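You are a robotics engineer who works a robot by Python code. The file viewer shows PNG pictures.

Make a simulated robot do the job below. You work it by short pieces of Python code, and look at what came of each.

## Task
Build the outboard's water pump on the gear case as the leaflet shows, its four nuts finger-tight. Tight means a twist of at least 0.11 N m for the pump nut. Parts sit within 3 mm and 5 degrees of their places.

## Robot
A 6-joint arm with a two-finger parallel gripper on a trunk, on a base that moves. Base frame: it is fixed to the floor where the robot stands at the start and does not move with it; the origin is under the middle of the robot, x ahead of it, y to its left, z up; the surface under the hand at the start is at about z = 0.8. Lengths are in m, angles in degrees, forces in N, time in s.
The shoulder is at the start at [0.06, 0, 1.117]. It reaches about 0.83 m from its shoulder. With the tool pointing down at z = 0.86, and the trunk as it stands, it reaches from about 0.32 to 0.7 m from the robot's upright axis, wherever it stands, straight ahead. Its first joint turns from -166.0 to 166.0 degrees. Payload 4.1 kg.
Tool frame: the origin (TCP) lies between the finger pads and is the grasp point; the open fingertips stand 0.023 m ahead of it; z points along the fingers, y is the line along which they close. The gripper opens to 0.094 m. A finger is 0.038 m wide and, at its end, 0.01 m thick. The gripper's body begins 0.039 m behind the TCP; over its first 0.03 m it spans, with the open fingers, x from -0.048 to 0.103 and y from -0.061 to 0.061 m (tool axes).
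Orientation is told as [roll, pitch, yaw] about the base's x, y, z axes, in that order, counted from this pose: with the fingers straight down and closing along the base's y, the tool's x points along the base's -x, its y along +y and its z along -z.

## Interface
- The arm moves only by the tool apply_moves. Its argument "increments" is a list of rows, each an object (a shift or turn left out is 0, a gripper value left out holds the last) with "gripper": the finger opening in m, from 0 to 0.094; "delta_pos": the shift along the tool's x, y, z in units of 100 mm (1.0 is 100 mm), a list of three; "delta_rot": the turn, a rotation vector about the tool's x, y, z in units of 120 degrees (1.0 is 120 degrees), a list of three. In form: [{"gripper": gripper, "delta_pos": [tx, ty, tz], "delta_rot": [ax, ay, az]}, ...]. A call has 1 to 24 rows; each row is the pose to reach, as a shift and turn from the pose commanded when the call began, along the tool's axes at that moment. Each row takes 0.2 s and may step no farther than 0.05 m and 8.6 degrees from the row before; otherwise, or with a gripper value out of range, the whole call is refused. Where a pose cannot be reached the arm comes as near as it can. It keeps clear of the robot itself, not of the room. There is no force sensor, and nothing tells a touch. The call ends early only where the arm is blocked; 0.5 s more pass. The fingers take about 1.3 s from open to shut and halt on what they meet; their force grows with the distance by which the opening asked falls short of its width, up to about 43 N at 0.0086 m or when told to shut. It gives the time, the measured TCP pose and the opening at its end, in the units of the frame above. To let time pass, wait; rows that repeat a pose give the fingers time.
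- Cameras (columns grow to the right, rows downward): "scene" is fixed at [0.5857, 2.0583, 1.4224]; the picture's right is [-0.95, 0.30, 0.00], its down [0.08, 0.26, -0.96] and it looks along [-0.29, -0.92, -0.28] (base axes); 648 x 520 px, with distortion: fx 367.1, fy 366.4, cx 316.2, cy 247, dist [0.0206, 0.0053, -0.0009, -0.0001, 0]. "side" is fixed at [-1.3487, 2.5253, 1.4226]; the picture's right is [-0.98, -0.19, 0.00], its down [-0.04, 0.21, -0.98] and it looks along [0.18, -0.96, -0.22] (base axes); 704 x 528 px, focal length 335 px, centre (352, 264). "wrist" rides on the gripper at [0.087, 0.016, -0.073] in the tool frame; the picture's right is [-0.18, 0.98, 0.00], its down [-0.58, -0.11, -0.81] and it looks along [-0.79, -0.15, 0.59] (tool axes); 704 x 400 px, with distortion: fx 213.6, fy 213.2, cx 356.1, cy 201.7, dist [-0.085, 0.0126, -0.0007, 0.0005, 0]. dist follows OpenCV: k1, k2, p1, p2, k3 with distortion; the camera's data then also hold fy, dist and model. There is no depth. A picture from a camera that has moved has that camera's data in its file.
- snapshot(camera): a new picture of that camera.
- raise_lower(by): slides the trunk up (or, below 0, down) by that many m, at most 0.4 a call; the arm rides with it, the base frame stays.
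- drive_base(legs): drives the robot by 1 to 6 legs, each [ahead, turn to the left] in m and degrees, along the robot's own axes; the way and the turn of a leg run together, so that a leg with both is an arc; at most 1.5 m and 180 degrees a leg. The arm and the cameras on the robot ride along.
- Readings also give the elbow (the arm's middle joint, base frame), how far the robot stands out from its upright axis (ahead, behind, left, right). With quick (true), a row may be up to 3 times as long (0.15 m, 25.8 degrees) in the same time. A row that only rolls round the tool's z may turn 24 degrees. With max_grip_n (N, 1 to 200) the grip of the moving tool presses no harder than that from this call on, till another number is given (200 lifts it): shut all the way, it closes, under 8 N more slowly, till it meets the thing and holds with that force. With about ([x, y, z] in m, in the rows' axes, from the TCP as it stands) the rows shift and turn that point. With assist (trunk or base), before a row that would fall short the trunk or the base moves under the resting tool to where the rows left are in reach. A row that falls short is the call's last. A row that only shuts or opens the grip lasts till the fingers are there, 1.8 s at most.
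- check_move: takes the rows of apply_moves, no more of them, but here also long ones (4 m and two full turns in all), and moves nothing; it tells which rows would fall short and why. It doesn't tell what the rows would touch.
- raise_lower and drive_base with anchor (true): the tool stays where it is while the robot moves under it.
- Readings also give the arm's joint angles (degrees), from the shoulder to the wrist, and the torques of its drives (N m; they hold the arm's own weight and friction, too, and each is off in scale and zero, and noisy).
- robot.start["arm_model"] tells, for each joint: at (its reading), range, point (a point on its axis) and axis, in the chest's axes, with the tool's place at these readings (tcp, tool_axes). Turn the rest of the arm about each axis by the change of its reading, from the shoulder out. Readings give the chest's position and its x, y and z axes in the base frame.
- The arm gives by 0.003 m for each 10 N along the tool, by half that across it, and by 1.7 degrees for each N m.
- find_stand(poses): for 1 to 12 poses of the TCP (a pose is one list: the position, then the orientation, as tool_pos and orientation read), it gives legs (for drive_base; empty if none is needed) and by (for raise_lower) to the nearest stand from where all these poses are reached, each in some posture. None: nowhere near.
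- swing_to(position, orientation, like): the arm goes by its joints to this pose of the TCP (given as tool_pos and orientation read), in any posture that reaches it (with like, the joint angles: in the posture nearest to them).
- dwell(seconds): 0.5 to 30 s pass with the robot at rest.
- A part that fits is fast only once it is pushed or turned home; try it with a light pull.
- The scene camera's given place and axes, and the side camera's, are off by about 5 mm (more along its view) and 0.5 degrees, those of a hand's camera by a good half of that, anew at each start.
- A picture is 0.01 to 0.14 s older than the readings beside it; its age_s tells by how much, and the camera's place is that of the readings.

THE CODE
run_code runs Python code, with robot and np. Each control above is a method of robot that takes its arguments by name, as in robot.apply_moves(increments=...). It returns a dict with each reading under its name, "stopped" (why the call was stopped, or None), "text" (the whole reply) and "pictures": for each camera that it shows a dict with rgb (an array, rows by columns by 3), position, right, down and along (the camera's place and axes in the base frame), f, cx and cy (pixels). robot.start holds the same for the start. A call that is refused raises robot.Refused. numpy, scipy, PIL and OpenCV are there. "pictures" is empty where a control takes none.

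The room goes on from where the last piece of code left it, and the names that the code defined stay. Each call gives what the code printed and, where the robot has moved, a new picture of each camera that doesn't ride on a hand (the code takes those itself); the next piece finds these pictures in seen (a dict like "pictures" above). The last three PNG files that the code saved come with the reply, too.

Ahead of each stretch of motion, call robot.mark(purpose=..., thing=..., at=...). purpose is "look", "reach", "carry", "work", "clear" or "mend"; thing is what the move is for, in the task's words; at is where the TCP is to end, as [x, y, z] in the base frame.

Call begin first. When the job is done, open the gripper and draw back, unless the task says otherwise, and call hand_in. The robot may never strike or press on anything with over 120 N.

Request:
begin()

```text
The code runs in /workdir/runs/start0.
time: 0.0
tool_pos: [0.3896, -0.1734, 1.1486]
orientation: [0.1, 0.0, -0.1]
gripper_width: 0.0941
joint angles: [27.8, 2.3, 0.0, 111.2, 0.0, 66.5, -27.8]
joint torques: [-0.53, -8.72, 0.51, -7.71, 0.11, -0.01, 0.09]
elbow: [0.1039, -0.0195, 1.4283]
trunk travel left (down, up): [-0.547, 0.043]
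robot x, y, heading: [-0.0005, -0.003, 0.1]
stands out: [0.44, 0.255, 0.276, 0.268]
chest position: [-0.0006, 0.0005, 1.118]
chest axes: [[1.0, 0.0, 0.0], [0.0, 1.0, 0.0], [0.0, 0.0, 1.0]]
at 0 s; pictures: scene, side
```

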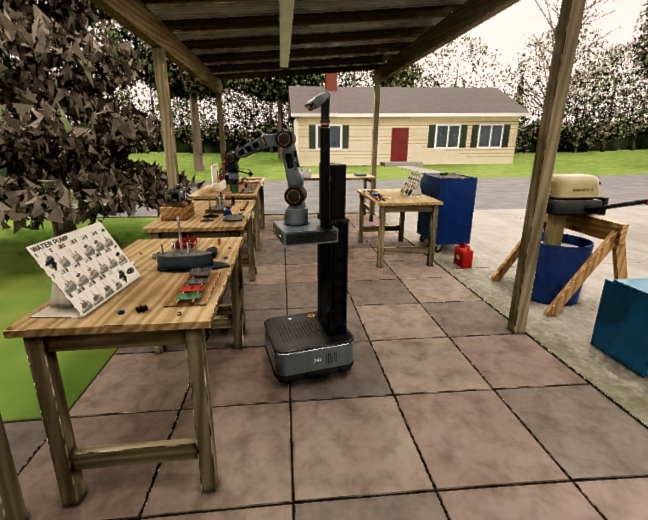

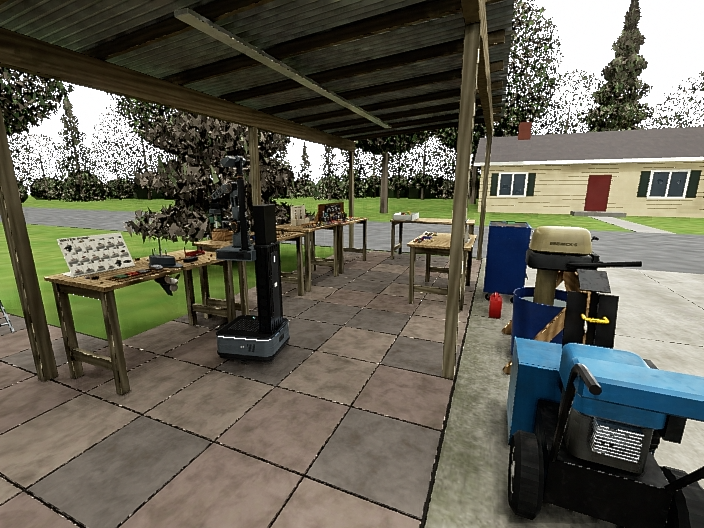

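```python
from PIL import Image
import cv2, json
s=robot.start
print({k:(v if k not in('pictures',) else list(v.keys())) for k,v in s.items()})
P={}
for c in ['scene','side','wrist']:
    r=robot.snapshot(camera=c)
    P[c]=r['pictures'][c]
    print(c,{k:v for k,v in P[c].items() if k!='rgb'})
Image.fromarray(P['wrist']['rgb']).resize((1408,800),Image.LANCZOS).save('w.png')
Image.fromarray(P['scene']['rgb'][170:350,0:280]).resize((1400,900),Image.LANCZOS).save('sc.png')
Image.fromarray(P['side']['rgb'][190:330,30:250]).resize((1320,840),Image.LANCZOS).save('si.png')
```

```text
{'stopped': None, 'text': 'time: 0.0\ntool_pos: [0.3896, -0.1734, 1.1486]\norientation: [0.1, 0.0, -0.1]\ngripper_width: 0.0941\njoint angles: [27.8, 2.3, 0.0, 111.2, 0.0, 66.5, -27.8]\njoint torques: [-0.53, -8.72, 0.51, -7.71, 0.11, -0.01, 0.09]\nelbow: [0.1039, -0.0195, 1.4283]\ntrunk travel left (down, up): [-0.547, 0.043]\nrobot x, y, heading: [-0.0005, -0.003, 0.1]\nstands out: [0.44, 0.255, 0.276, 0.268]\nchest position: [-0.0006, 0.0005, 1.118]\nchest axes: [[1.0, 0.0, 0.0], [0.0, 1.0, 0.0], [0.0, 0.0, 1.0]]', 'time': 0.0, 'tool_pos': [0.3896, -0.1734, 1.1486], 'orientation': [0.1, 0.0, -0.1], 'gripper_width': 0.0941, 'joint angles': [27.8, 2.3, 0.0, 111.2, 0.0, 66.5, -27.8], 'joint torques': [-0.53, -8.72, 0.51, -7.71, 0.11, -0.01, 0.09], 'elbow': [0.1039, -0.0195, 1.4283], 'trunk travel left (down, up)': [-0.547, 0.043], 'robot x, y, heading': [-0.0005, -0.003, 0.1], 'stands out': [0.44, 0.255, 0.276, 0.268], 'chest position': [-0.0006, 0.0005, 1.118], 'chest axes': [[1.0, 0.0, 0.0], [0.0, 1.0, 0.0], [0.0, 0.0, 1.0]], 'pictures': ['scene', 'wrist', 'side'], 'arm_model': {'at': [27.8, 2.31, 0.0, 111.23, 0.0, 66.45, -27.81], 'range': [[-164.0, 164.0], [-84.0, 118.0], [0.0, 0.0], [2.0, 147.0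], [-164.0, 164.0], [-115.0, 115.0], [-172.0, 172.0]], 'point': [[0.06, 0.0, -0.1608], [0.06, 0.0, 0.0001], [0.0634, -0.0018, 0.0936], [0.1032, -0.0228, 0.3105], [0.2034, -0.0756, 0.3007], [0.3891, -0.1736, 0.2092], [0.3891, -0.1736, 0.1392]], 'axis': [[0.0, 0.0, -1.0], [0.4665, 0.8845, 0.0], [0.0, 0.0, 0.0], [0.4665, 0.8845, 0.0], [0.8109, -0.4276, -0.3995], [0.4664, 0.8846, -0.0001], [0.0, 0.0, -1.0]], 'slides': [False, False, False, False, False, False, False], 'tcp': [0.3891, -0.1736, 0.0322], 'tool_axes': [[-1.0, -0.0001, 0.0], [-0.0001, 1.0, 0.0], [0.0, 0.0, -1.0]]}}
scene {'position': array([0.5857, 2.0583, 1.4224]), 'right': array([-0.954,  0.3  ,  0.   ]), 'down': array([ 0.083 ,  0.264 , -0.9609]), 'along': array([-0.2882, -0.9167, -0.2768]), 'f': 367.1, 'cx': 316.2, 'cy': 247.0, 'fy': 366.4, 'dist': array([ 0.0206,  0.0053, -0.0009, -0.0001,  0.    ]), 'model': 'radial', 'age_s': 0.136}
side {'position': array([-1.3487,  2.5253,  1.4226]), 'right': array([-0.9825, -0.1861,  0.    ]), 'down': array([-0.0405,  0.2138, -0.976 ]), 'along': array([ 0.1816, -0.959 , -0.2176]), 'f': 335.3, 'cx': 352.0, 'cy': 264.0, 'age_s': 0.127}
wrist {'position': array([ 0.3021, -0.1583,  1.2225]), 'right': array([1.840e-01, 9.829e-01, 8.000e-04]), 'down': array([ 0.5816, -0.1096,  0.806 ]), 'along': array([ 0.7923, -0.1478, -0.5919]), 'f': 213.6, 'cx': 356.1, 'cy': 201.7, 'fy': 213.2, 'dist': array([-0.085 ,  0.0126, -0.0007,  0.0005,  0.    ]), 'model': 'radial', 'age_s': 0.117}
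at 0 s; pictures: w.png, sc.png, si.png
```

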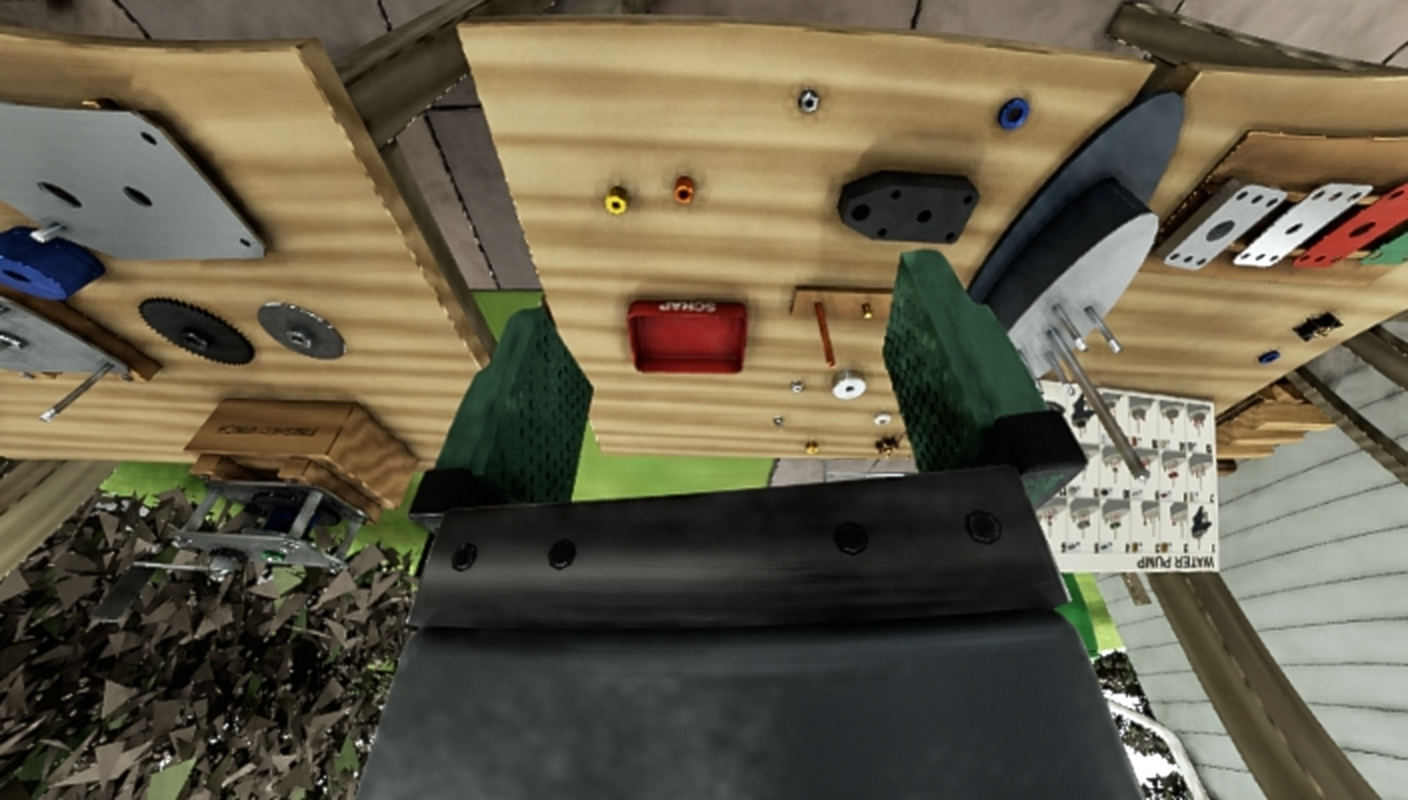

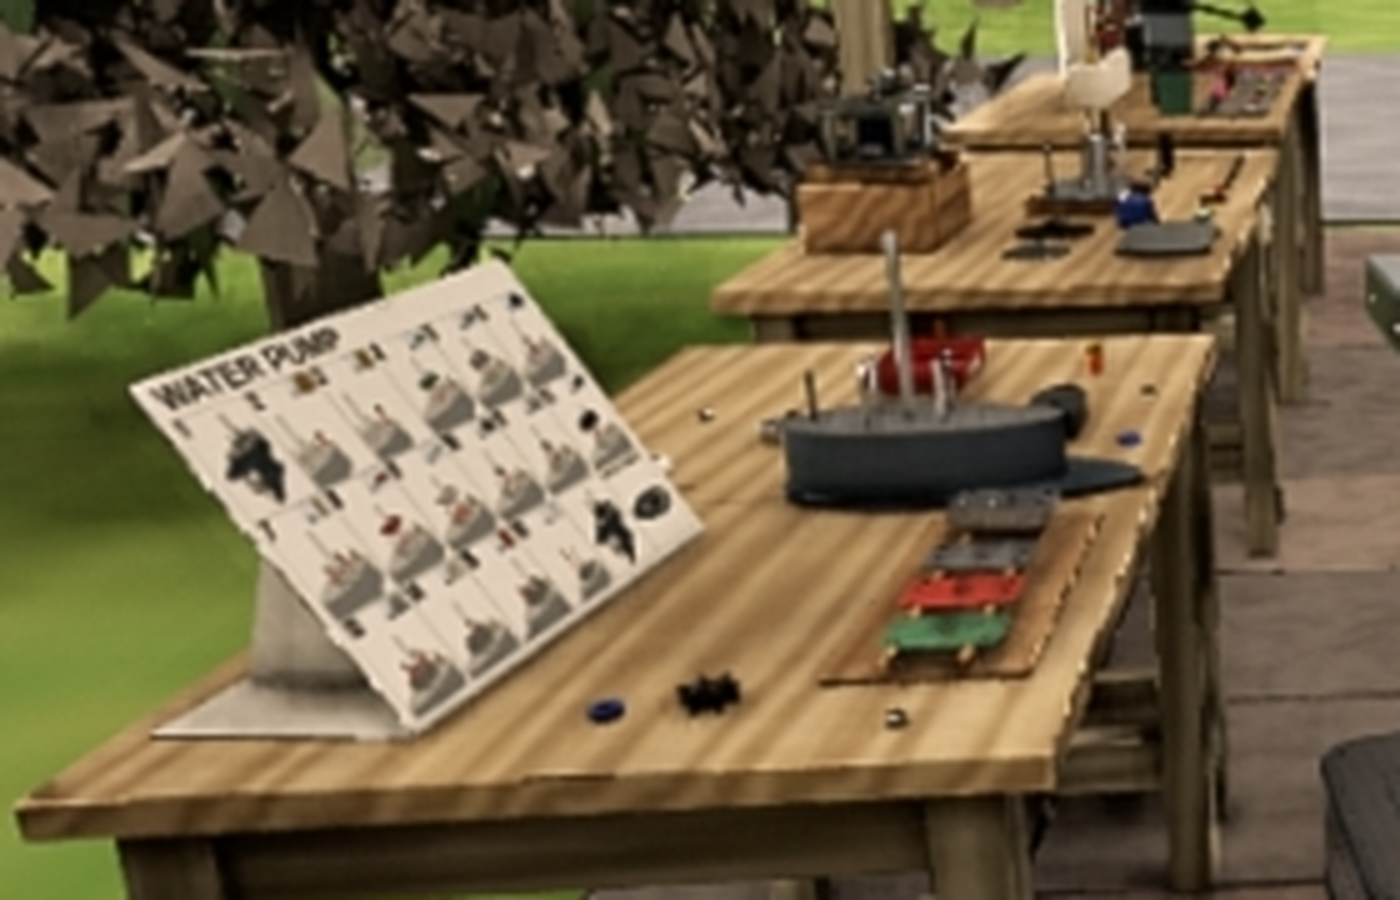

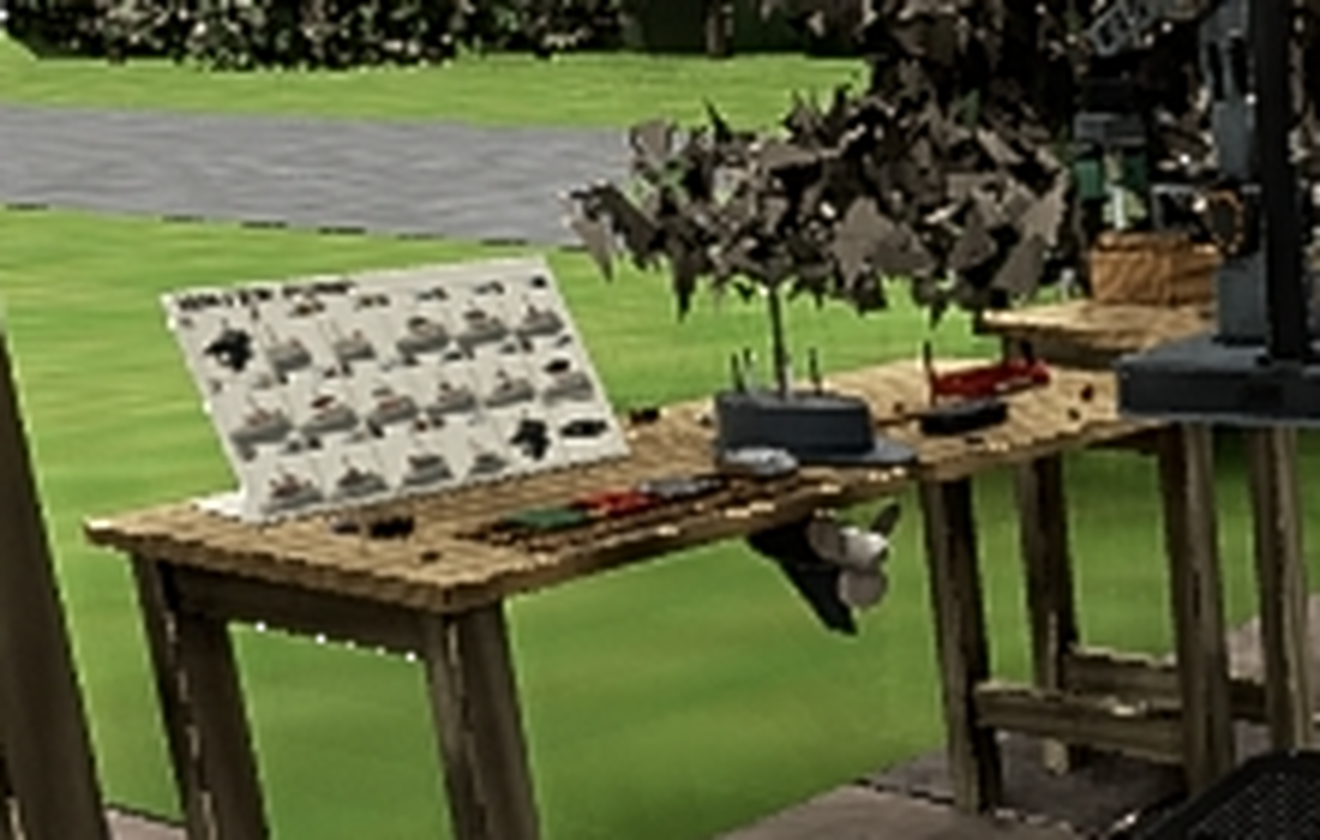

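```python
from scipy.spatial.transform import Rotation as Rot
import pickle
def Kd(p):
    K=np.array([[p['f'],0,p['cx']],[0,p.get('fy',p['f']),p['cy']],[0,0,1.]])
    d=np.array(p.get('dist',np.zeros(5)),float)
    return K,d
def Rc(p):
    R=np.array([p['right'],p['down'],p['along']],float)
    u,_,vt=np.linalg.svd(R); return u@vt
def proj(p,X):
    X=np.asarray(X,float); sh=X.shape[:-1]
    Y=(X.reshape(-1,3)-p['position'])@Rc(p).T
    K,d=Kd(p)
    z=np.where(Y[:,2]>1e-3,Y[:,2],np.nan)
    x=Y[:,0]/z;y=Y[:,1]/z
    r2=x*x+y*y
    k=1+d[0]*r2+d[1]*r2**2+d[4]*r2**3
    xd=x*k+2*d[2]*x*y+d[3]*(r2+2*x*x); yd=y*k+d[2]*(r2+2*y*y)+2*d[3]*x*y
    return np.stack([K[0,0]*xd+K[0,2],K[1,1]*yd+K[1,2]],-1).reshape(sh+(2,))
def ray(p,uv):
    K,d=Kd(p)
    n=cv2.undistortPointsIter(np.array(uv,float).reshape(-1,1,2),K,d,None,None,(cv2.TERM_CRITERIA_COUNT|cv2.TERM_CRITERIA_EPS,100,1e-10)).reshape(-1,2)
    v=np.c_[n,np.ones(len(n))]@Rc(p)
    v/=np.linalg.norm(v,axis=1,keepdims=True)
    return v[0] if np.ndim(uv)==1 else v
def onz(p,uv,z):
    v=ray(p,uv); t=(z-p['position'][2])/v[...,2]
    return p['position']+v*np.asarray(t)[...,None]
def tri(obs):
    A=np.zeros((3,3));b=np.zeros(3)
    for p,uv in obs:
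        v=ray(p,uv);M=np.eye(3)-np.outer(v,v);A+=M;b+=M@p['position']
    X=np.linalg.solve(A,b)
    return X,[np.round(proj(p,X)-uv,2) for p,uv in obs]
def samp(p,X):
    uv=proj(p,X); uv=np.nan_to_num(uv,nan=-100).astype(np.float32)
    return cv2.remap(p['rgb'],uv[...,0],uv[...,1],cv2.INTER_CUBIC)
def top(p,x0,x1,y0,y1,z,res,grid=None,name=None):
    # picture: up = +x, left = +y
    xs=np.arange(x1,x0,-res);ys=np.arange(y1,y0,-res)
    X=np.stack(np.broadcast_arrays(xs[:,None],ys[None,:],z),-1)
    im=samp(p,X).copy()
    if grid:
        for x in np.arange(np.ceil(x0/grid)*grid,x1,grid):
            r=int(round((x1-x)/res));cv2.line(im,(0,r),(12,r),(0,255,255),1);cv2.putText(im,'%.3f'%x,(14,r+4),0,0.4,(0,255,255),1)
            for y in np.arange(np.ceil(y0/grid)*grid,y1,grid):
                c=int(round((y1-y)/res));cv2.drawMarker(im,(c,r),(0,255,255),0,5,1)
        for y in np.arange(np.ceil(y0/grid)*grid,y1,grid):
            c=int(round((y1-y)/res));cv2.line(im,(c,0),(c,12),(0,255,255),1);cv2.putText(im,'%.3f'%y,(c-18,24),0,0.4,(0,255,255),1)
    if name: Image.fromarray(im).save(name)
    return im
top(P['wrist'],0.25,1.0,-0.5,1.1,0.8,0.001,0.1,'t1.png')
top(P['scene'],0.25,1.2,-0.5,1.2,0.8,0.0012,0.1,'t2.png')
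for uv in [(130,388),(497,258),(704,527),(412,735),(889,232)]:
    print(np.array(uv)/5+[0,170])
sc=lambda u,v:(P['scene'],np.array([u,v])/5+[0,170]-0.4)
si=lambda u,v:(P['side'],np.array([u,v])/6+[30,190]-0.42)
for a,b in [((130,388),(162,295)),((497,258),(541,256)),((704,527),(632,455)),((412,735),(250,520)),((889,232),(771,285)),((20,808),(85,527)),((1055,752),(450,592))]:
    print(tri([sc(*a),si(*b)]))
```

```text
[ 26.  247.6]
[ 99.4 221.6]
[140.8 275.4]
[ 82.4 317. ]
[177.8 216.4]
(array([1.16999572, 0.58197152, 1.07167112]), [array([-0.04, -1.64]), array([-0.11,  0.78])])
(array([1.03269774, 0.18822023, 1.07381413]), [array([-0.06, -1.04]), array([-0.04,  0.57])])
(array([0.88787958, 0.23551343, 0.812572  ]), [array([ 0.01, -0.8 ]), array([-0.1 ,  0.46])])
(array([1.0255187 , 0.64564384, 0.81723457]), [array([ 0.17, -1.87]), array([-0.32,  0.91])])
(array([0.70231037, 0.15719953, 1.05564038]), [array([0.16, 2.56]), array([ 0.06, -1.55])])
(array([1.25274253, 0.65627726, 0.80208157]), [array([ 0.22, -1.47]), array([-0.27,  0.65])])
(array([0.5882609 , 0.79812207, 0.80359951]), [array([ 0.01, -0.43]), array([-0.08,  0.23])])
at 0 s; pictures: t1.png, t2.png
```

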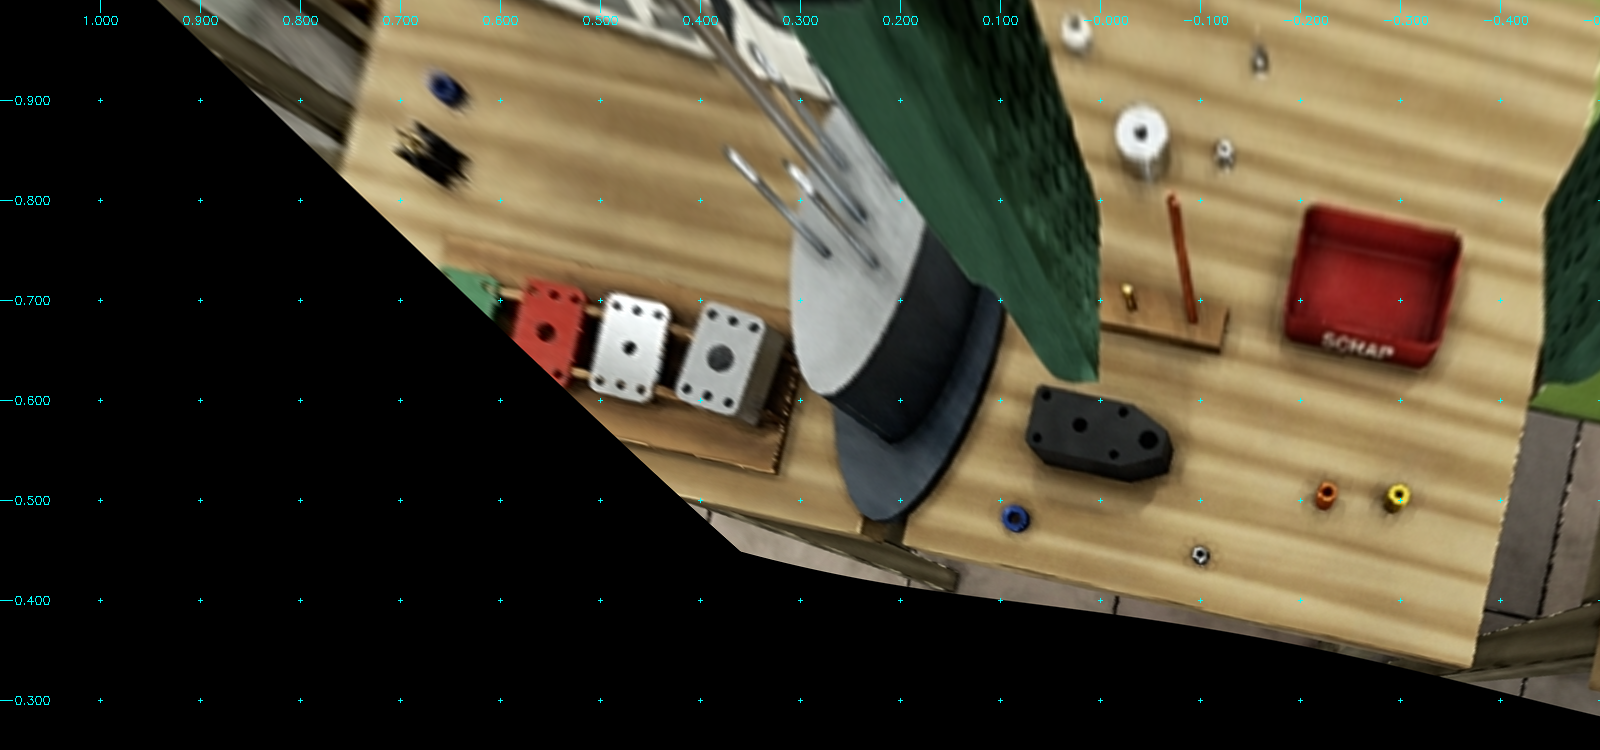

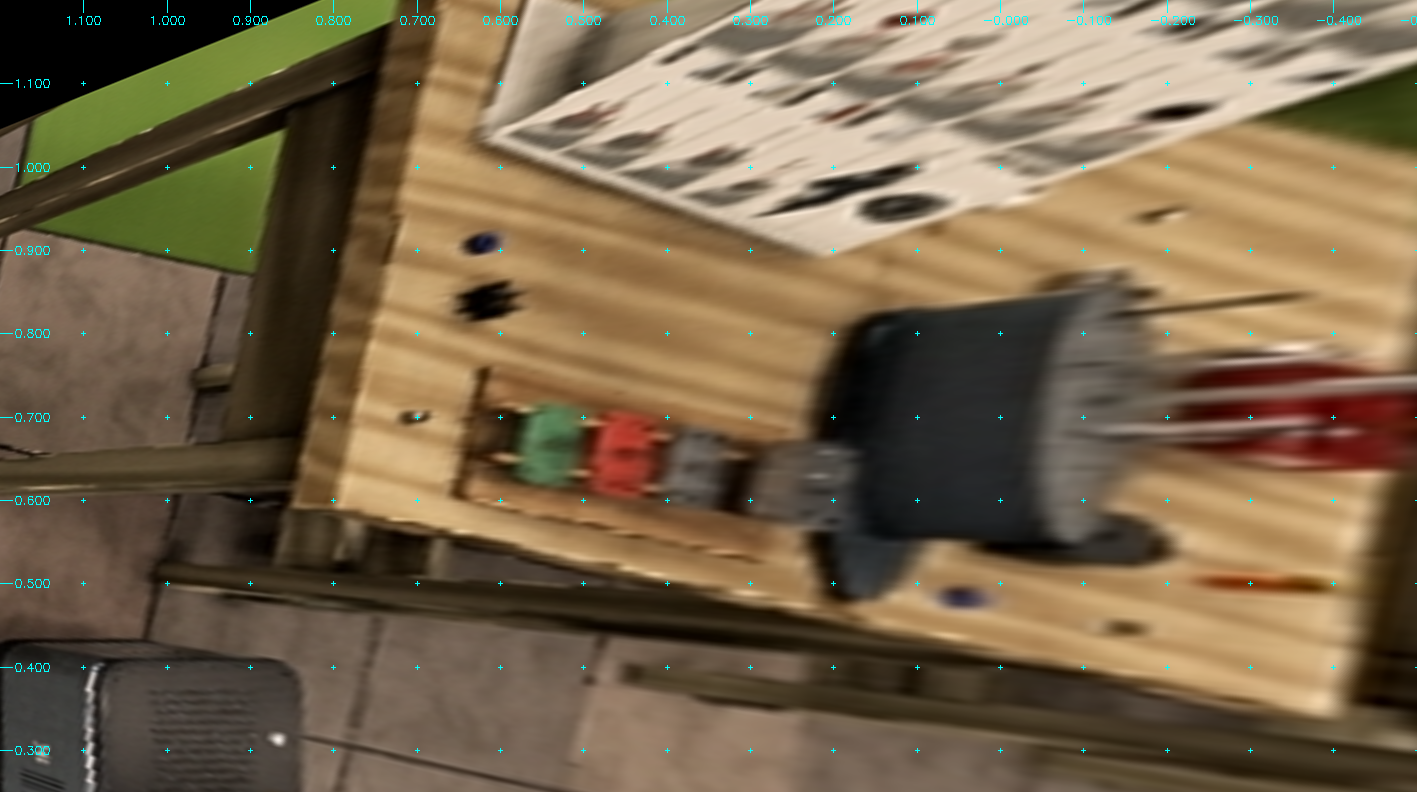

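```python
def crop(p,u0,v0,u1,v1,s,name=None,pts=None,rot=False):
    im=cv2.resize(p['rgb'][v0:v1,u0:u1],None,fx=s,fy=s,interpolation=cv2.INTER_CUBIC)
    if pts is not None:
        for uv in proj(p,np.array(pts)):
            if np.isfinite(uv).all():
                cv2.drawMarker(im,(int(round((uv[0]-u0+.5)*s-.5)),int(round((uv[1]-v0+.5)*s-.5))),(0,255,255),0,7,1)
    if rot: im=im[::-1,::-1]
    if name: Image.fromarray(im).save(name)
    return im
pts=[[x,y,z] for x in (0,0.1,0.2,0.3) for y in (0.15,) for z in (0.8,0.85,0.9,0.95)]+[[x,0.276,z] for x in (0,.1,.2,.3) for z in (0,.1,.2,.3)]
crop(P['scene'],180,80,400,400,4,'a.png',pts)
crop(P['side'],140,140,320,380,5,'b.png',pts)
crop(P['wrist'],380,20,704,300,4,'c.png',rot=True)
```

```text
at 0 s; pictures: a.png, b.png, c.png
```

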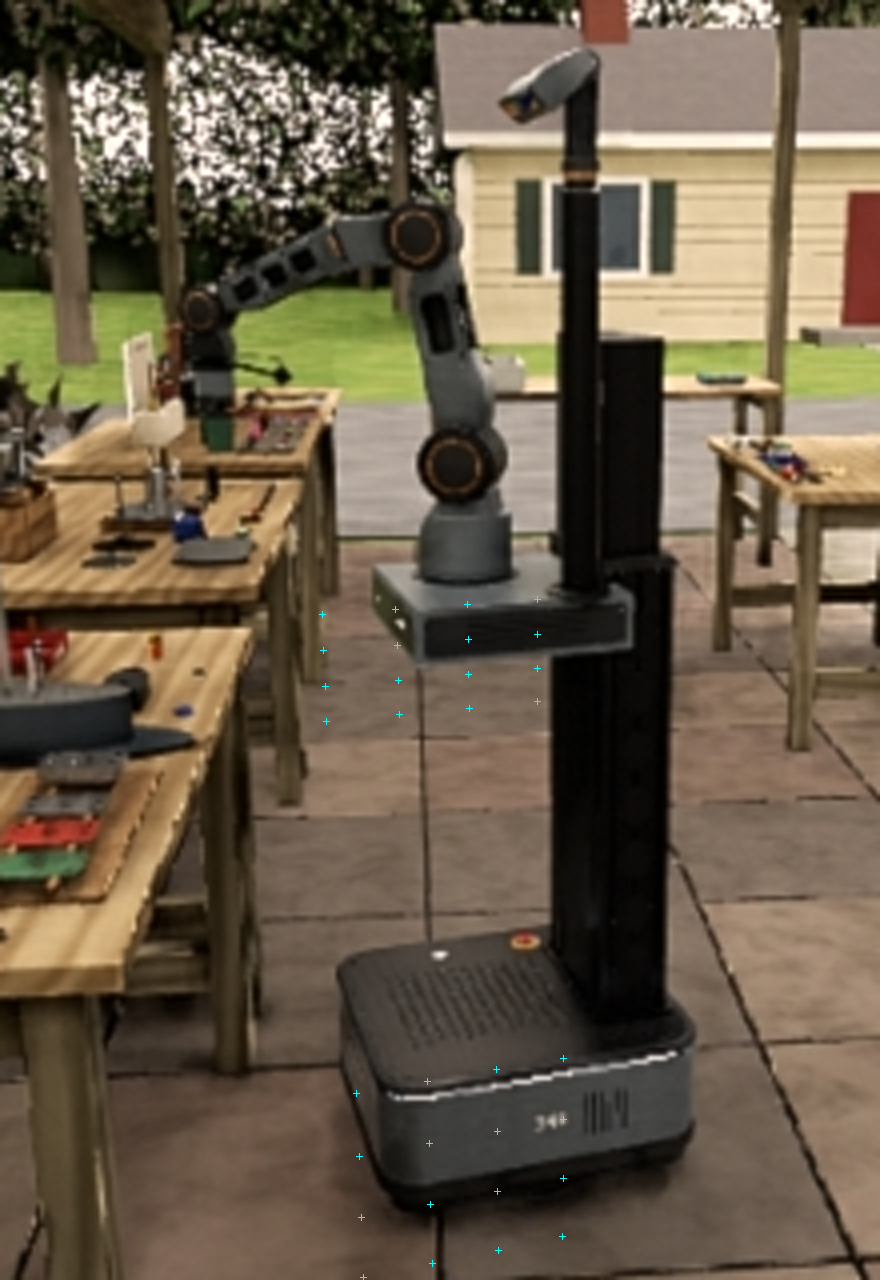

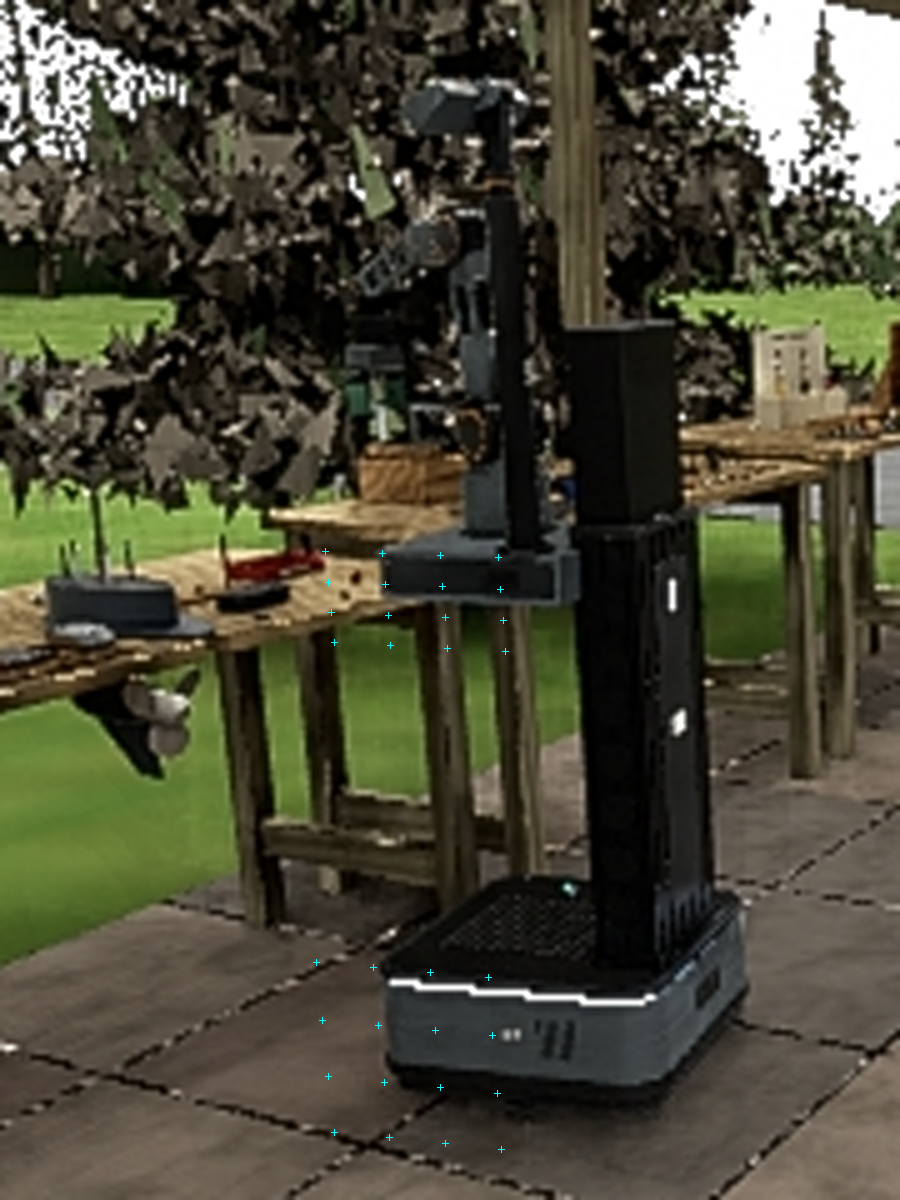

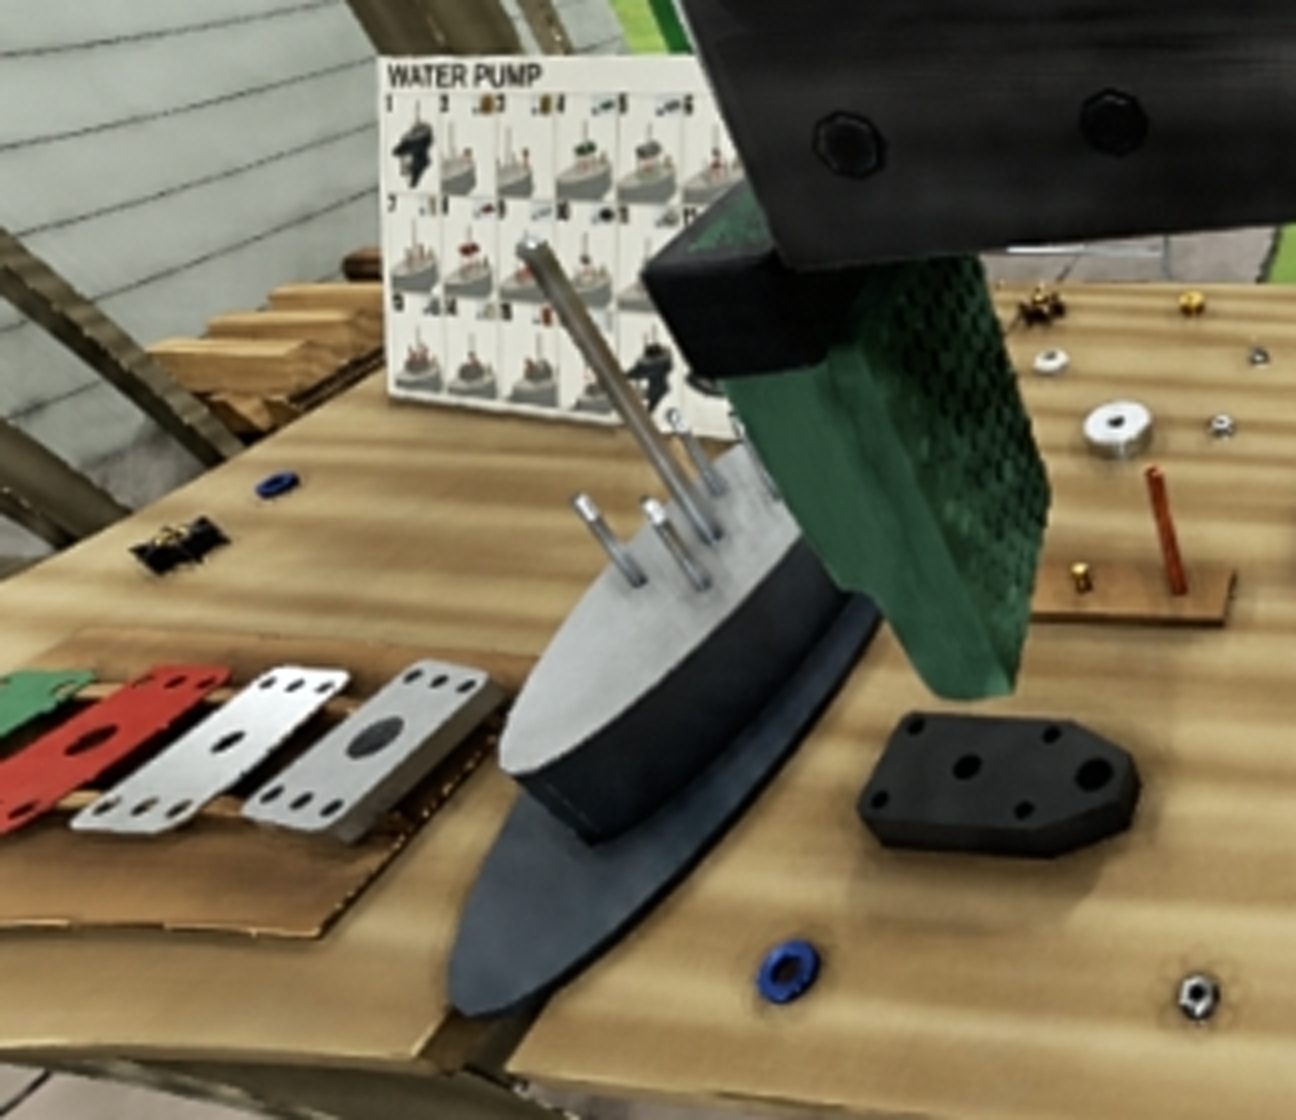

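```python
from scipy.optimize import least_squares
from scipy.spatial.transform import Slerp
np.set_printoptions(precision=4,suppress=True,linewidth=160)
AM=robot.start['arm_model']
JI=[0,1,3,4,5,6]
q_at=np.array(AM['at'])[JI]; JR=np.array(AM['range'])[JI]
JP=np.array(AM['point'])[JI]; JA=np.array(AM['axis'])[JI]; JA/=np.linalg.norm(JA,axis=1,keepdims=True)
R0=np.diag([-1.,1,-1])
def fk(q,pts=False):
    R=np.eye(3);t=np.zeros(3);L=[]
    for i in range(6):
        L.append(R@JP[i]+t)
        Ri=Rot.from_rotvec(JA[i]*np.radians(q[i]-q_at[i])).as_matrix()
        t=t+R@(JP[i]-Ri@JP[i]);R=R@Ri
    if pts: return np.array(L)
    return R@np.array(AM['tcp'])+t,R@R0
def Rz(d): return Rot.from_euler('z',d,degrees=True).as_matrix()
def Ry(d): return Rot.from_euler('y',d,degrees=True).as_matrix()
def Rx(d): return Rot.from_euler('x',d,degrees=True).as_matrix()
def ori2R(o): return Rot.from_euler('xyz',o,degrees=True).as_matrix()@R0
def R2ori(R): return Rot.from_matrix(R@R0).as_euler('xyz',degrees=True)
def ik(p,R,q0,chest):
    cp,ch=chest; Rb=Rz(ch)
    pl=Rb.T@(np.array(p)-cp);Rl=Rb.T@R
    def f(q):
        a,B=fk(q);return np.r_[(a-pl)*1000,Rot.from_matrix(B@Rl.T).as_rotvec()*300,(q-q0)*1e-3]
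    r=least_squares(f,np.clip(q0,JR[:,0]+1e-3,JR[:,1]-1e-3),bounds=(JR[:,0],JR[:,1]),max_nfev=60)
    return r.x,np.linalg.norm(r.fun[:6])
def ik_all(p,R,chest):
    out=[]
    cp,ch=chest;d=Rz(-ch)@(np.array(p)-R[:,2]*0.177-cp)-[0.06,0,0]
    j1=-np.degrees(np.arctan2(d[1],d[0]))
    for a,b,c in [(0,60,0),(0,60,140),(0,60,-140),(90,40,90),(-90,40,-90),(90,-40,90),(-90,-40,-90),(0,-40,0),(90,40,-90),(-90,40,90)]:
        q,e=ik(p,R,np.array([j1,30,90,a,b,c],float),chest)
        if e<1 and not any(np.abs(q-o).max()<2 for o in out): out.append(q)
    return [np.round(o) for o in out]
# tool with camera on the far/upper side: heading hd, tilt from straight down
def Rup(hd,tilt): return Rz(hd)@Ry(-tilt)@R0@Rz(180)
def Rdn(hd,tilt): return Rz(hd)@Ry(-tilt)@R0
TH=-12.3
A_=Rz(TH)[:,0];L_=Rz(TH)[:,1]
def T(a,l,z): return A_*a+L_*l+np.array([0,0,z])
def toT(p): p=np.asarray(p); return np.stack([p@A_,p@L_,p[...,2]],-1)
CAMT=np.array([0.087,0.016,-0.073])
for st in [(0.12,0.30),(0.12,0.2),(0.12,0.42)]:
    ch=(T(*st,1.118),TH);print(st)
    R=Rup(-19,95);print(' look',ik_all(np.array([0.868,0.47,1.05])-R@CAMT,R,ch))
    for nm,p,R in [('shaft lo',T(.63,.30,.91),Rup(TH,60)),('shaft hi',T(.63,.30,1.09),Rup(TH,60)),('green',T(.52,.73,.84),Rup(TH,60)),('base',T(.52,.48,.85),Rup(TH,60)),('imp',T(.66,.83,.83),Rup(TH+45,60))]:
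        print(' ',nm,ik_all(p,R,ch))
```

```text
(0.12, 0.3)
 look [array([ -38.,   81.,   47., -126.,   60.,  -40.]), array([-38.,  81.,  47.,  54., -60., 140.])]
  shaft lo []
  shaft hi []
  green [array([-67.,  64.,  91., -98.,  53., -28.]), array([-67.,  64.,  91.,  82., -53., 152.])]
  base [array([ -44.,   53.,  135., -139.,   66.,    6.])]
  imp [array([-49.,  78.,  61.,  10., -19., 172.])]
(0.12, 0.2)
 look []
  shaft lo [array([ -19.,   41.,  131., -160.,   53.,   -3.])]
  shaft hi [array([ -19.,    8.,  134., -141.,   26.,  -26.]), array([-19.,   8., 134.,  39., -26., 154.])]
  green [array([-71.,  76.,  62., -82.,  56., -49.]), array([-71.,  76.,  62.,  98., -56., 131.])]
  base [array([ -56.,   54.,  121., -121.,   58.,   -4.])]
  imp []
(0.12, 0.42)
 look [array([ -28.,   68.,   74., -141.,   65.,  -22.]), array([-28.,  68.,  74.,  39., -65., 158.])]
  shaft lo [array([ 22.,  42., 130., 156.,  52.,   4.])]
  shaft hi [array([ 22.,   9., 133., 135.,  27.,  30.]), array([  22.,    9.,  133.,  -45.,  -27., -150.])]
  green [array([ -59.,   57.,  115., -117.,   56.,   -8.]), array([-59.,  57., 115.,  63., -56., 172.])]
  base [array([ -18.,   55.,  145., -164.,   79.,    6.])]
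  imp []
at 0 s; pictures: none, as the robot has not moved
```

```python
PICS={}
def snap(name,cam='wrist'):
    r=robot.snapshot(camera=cam);p=r['pictures'][cam]
    p['tool_pos']=np.array(r['tool_pos']) if 'tool_pos' in r else None
    p['ori']=r.get('orientation');p['q']=r.get('joint angles');p['w']=r.get('gripper_width');p['chest']=r.get('chest position');p['base']=r.get('robot x, y, heading')
    PICS[name]=p;return p
PICS['w0']=P['wrist'];PICS['sc0']=P['scene'];PICS['si0']=P['side']
def show(p,name,rot=False,s=2):
    im=cv2.resize(p['rgb'],None,fx=s,fy=s,interpolation=cv2.INTER_CUBIC)
    Image.fromarray(im[::-1,::-1] if rot else im).save(name)
robot.mark(purpose='reach',thing='gear case',at=[0.545,0.115,1.149])
r=robot.drive_base(legs=[[0,61],[0.418,0]]);print(r['text'])
p=snap('w1');show(p,'a.png',True);snap('sc1','scene')
x,y,h=r['robot x, y, heading']
r=robot.drive_base(legs=[[0,TH-h]]);print(r['text'])
p=snap('w2');show(p,'b.png',True);print({k:v for k,v in p.items() if k!='rgb'})
```

```text
time: 5.5
tool_pos: [0.5412, 0.6296, 1.1486]
orientation: [-0.1, -0.1, 61.5]
gripper_width: 0.0941
joint angles: [27.8, 2.4, 0.0, 111.2, 0.0, 66.5, -27.8]
joint torques: [-0.52, -8.75, 0.47, -7.74, 0.09, 0.01, 0.09]
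elbow: [0.2729, 0.449, 1.4298]
trunk travel left (down, up): [-0.547, 0.043]
robot x, y, heading: [0.2029, 0.3728, 61.5]
stands out: [0.441, 0.256, 0.276, 0.268]
chest position: [0.2011, 0.3712, 1.1177]
chest axes: [[0.478, 0.8784, -0.0003], [-0.8784, 0.478, 0.0], [0.0001, 0.0003, 1.0]]
time: 9.0
tool_pos: [0.5428, 0.1142, 1.1488]
orientation: [0.0, 0.0, -12.9]
gripper_width: 0.0941
joint angles: [27.8, 2.4, 0.0, 111.1, 0.0, 66.5, -27.9]
joint torques: [-0.94, -8.35, 0.37, -7.98, 0.01, 0.0, 0.14]
elbow: [0.2981, 0.3265, 1.4283]
trunk travel left (down, up): [-0.547, 0.043]
robot x, y, heading: [0.2046, 0.3715, -13.0]
stands out: [0.441, 0.256, 0.276, 0.268]
chest position: [0.2009, 0.3708, 1.1177]
chest axes: [[0.9746, -0.2239, 0.0], [0.2239, 0.9746, -0.0001], [0.0001, 0.0001, 1.0]]
{'position': array([0.4615, 0.1481, 1.2232]), 'right': array([0.4002, 0.9164, 0.0007]), 'down': array([ 0.542 , -0.2373,  0.8062]), 'along': array([ 0.7389, -0.3222, -0.5917]), 'f': 213.6, 'cx': 356.1, 'cy': 201.7, 'fy': 213.2, 'dist': array([-0.085 ,  0.0126, -0.0007,  0.0005,  0.    ]), 'model': 'radial', 'age_s': 0.109, 'tool_pos': None, 'ori': None, 'q': None, 'w': None, 'chest': None, 'base': None}
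at 9 s; pictures: scene, side, a.png, b.png
```

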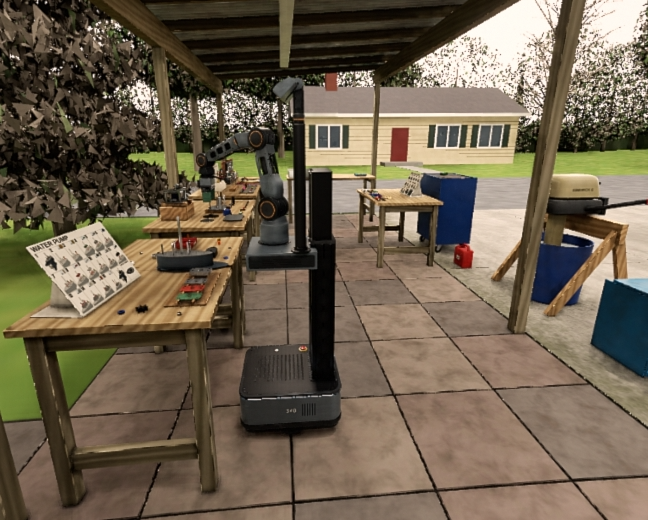

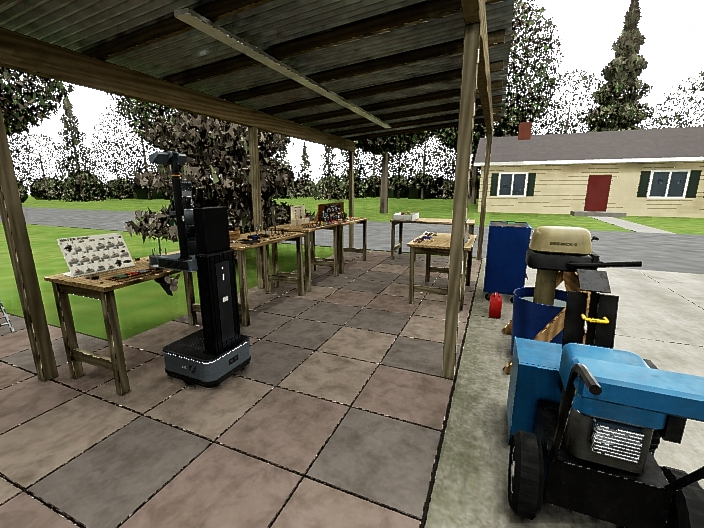

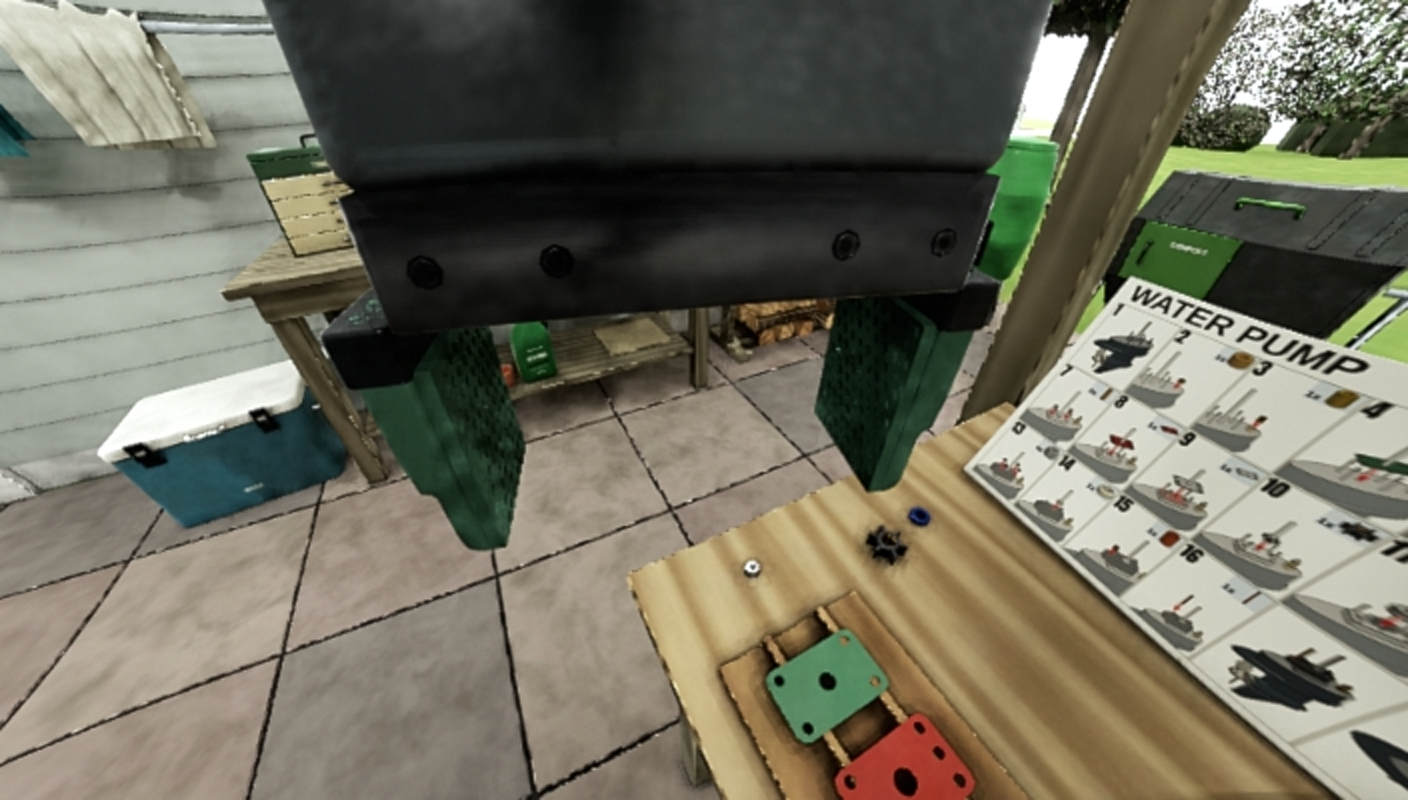

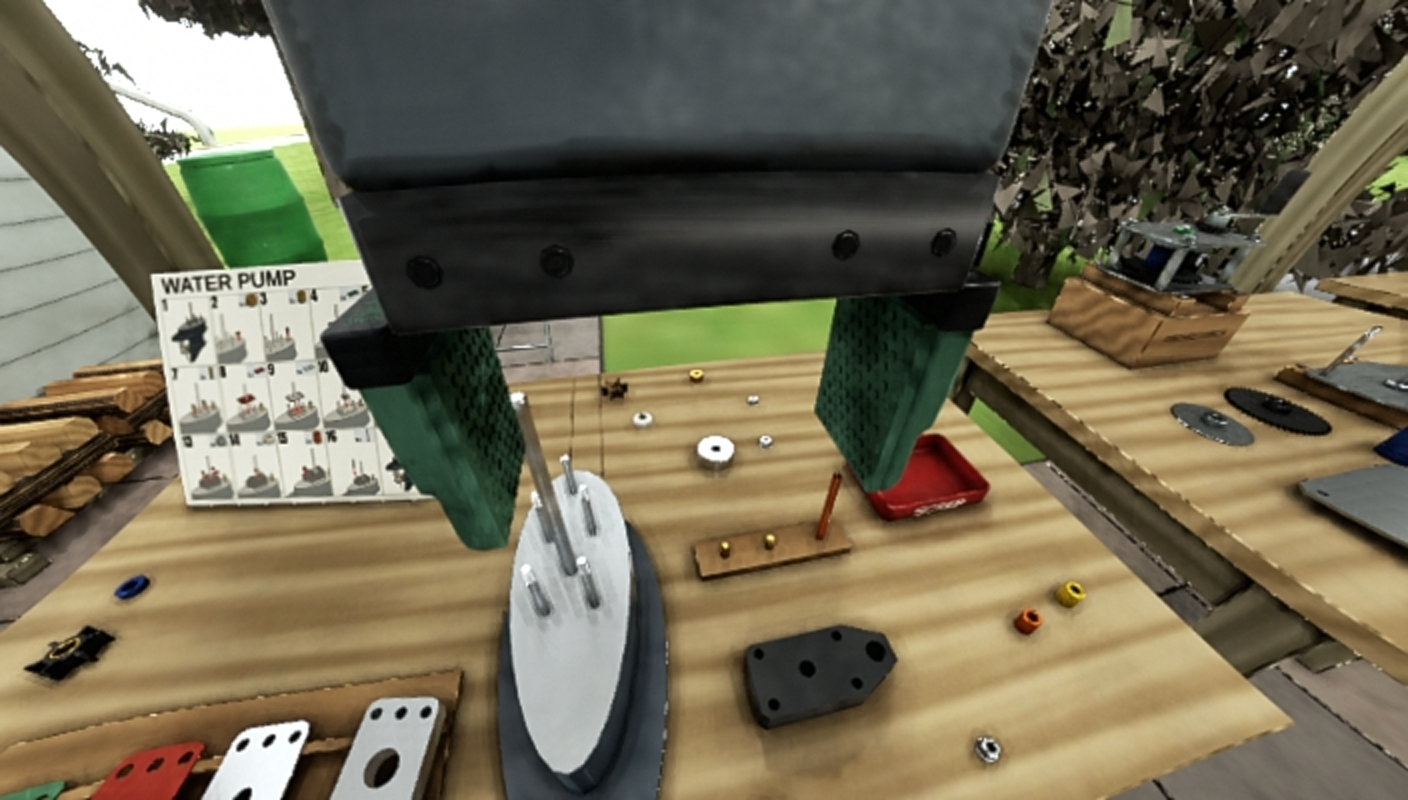

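```python
def topT(p,a0,a1,l0,l1,z,res,grid=None,name=None):
    xs=np.arange(a1,a0,-res);ys=np.arange(l1,l0,-res)
    X=xs[:,None,None]*A_+ys[None,:,None]*L_+np.array([0,0,z])
    im=samp(p,X).copy()
    if grid:
        for x in np.arange(np.ceil(a0/grid)*grid,a1,grid):
            r=int(round((a1-x)/res));cv2.putText(im,'%.3f'%x,(2,r+4),0,0.4,(0,255,255),1)
            for y in np.arange(np.ceil(l0/grid)*grid,l1,grid):
                c=int(round((l1-y)/res));cv2.drawMarker(im,(c,r),(0,255,255),0,5,1)
        for y in np.arange(np.ceil(l0/grid)*grid,l1,grid):
            c=int(round((l1-y)/res));cv2.putText(im,'%.3f'%y,(c-18,12),0,0.4,(0,255,255),1)
    if name: Image.fromarray(im).save(name)
    return im
fl=lambda n,u,v:(PICS[n],np.array([(1407-u+.5)/2-.5,(799-v+.5)/2-.5]))
TL,e=tri([fl('w1',1130,277),fl('w2',152,274),sc(130,388)]);print(TL,e)
BL,e=tri([fl('w1',964,470),fl('w2',188,506),sc(412,735)]);print(BL,e)
U=np.array([0.88788,0.2355,0])-np.array([1.0255,0.6456,0]);U/=np.linalg.norm(U)
def leaf(p,u0=-0.01,u1=0.44,v0=-0.01,v1=0.32,res=0.0004):
    V=(BL-TL);V=V-(V@U)*U;V/=np.linalg.norm(V)
    X=TL+np.arange(u0,u1,res)[None,:,None]*U+np.arange(v0,v1,res)[:,None,None]*V
    return samp(p,X)
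Image.fromarray(leaf(PICS['w1'])).save('a.png')
topT(PICS['w2'],0.38,1.12,-0.3,0.95,0.8,0.0008,0.05,'b.png')
crop(PICS['w2'],280,80,480,230,7,'c.png',rot=True)
```

```text
[1.1687 0.5866 1.067 ] [array([0.04, 0.71]), array([-0.71, -0.48]), array([ 0.16, -0.01])]
[1.0269 0.6363 0.8047] [array([0.45, 1.42]), array([-1.59,  0.48]), array([1.06, 0.21])]
at 9 s; pictures: a.png, b.png, c.png
```

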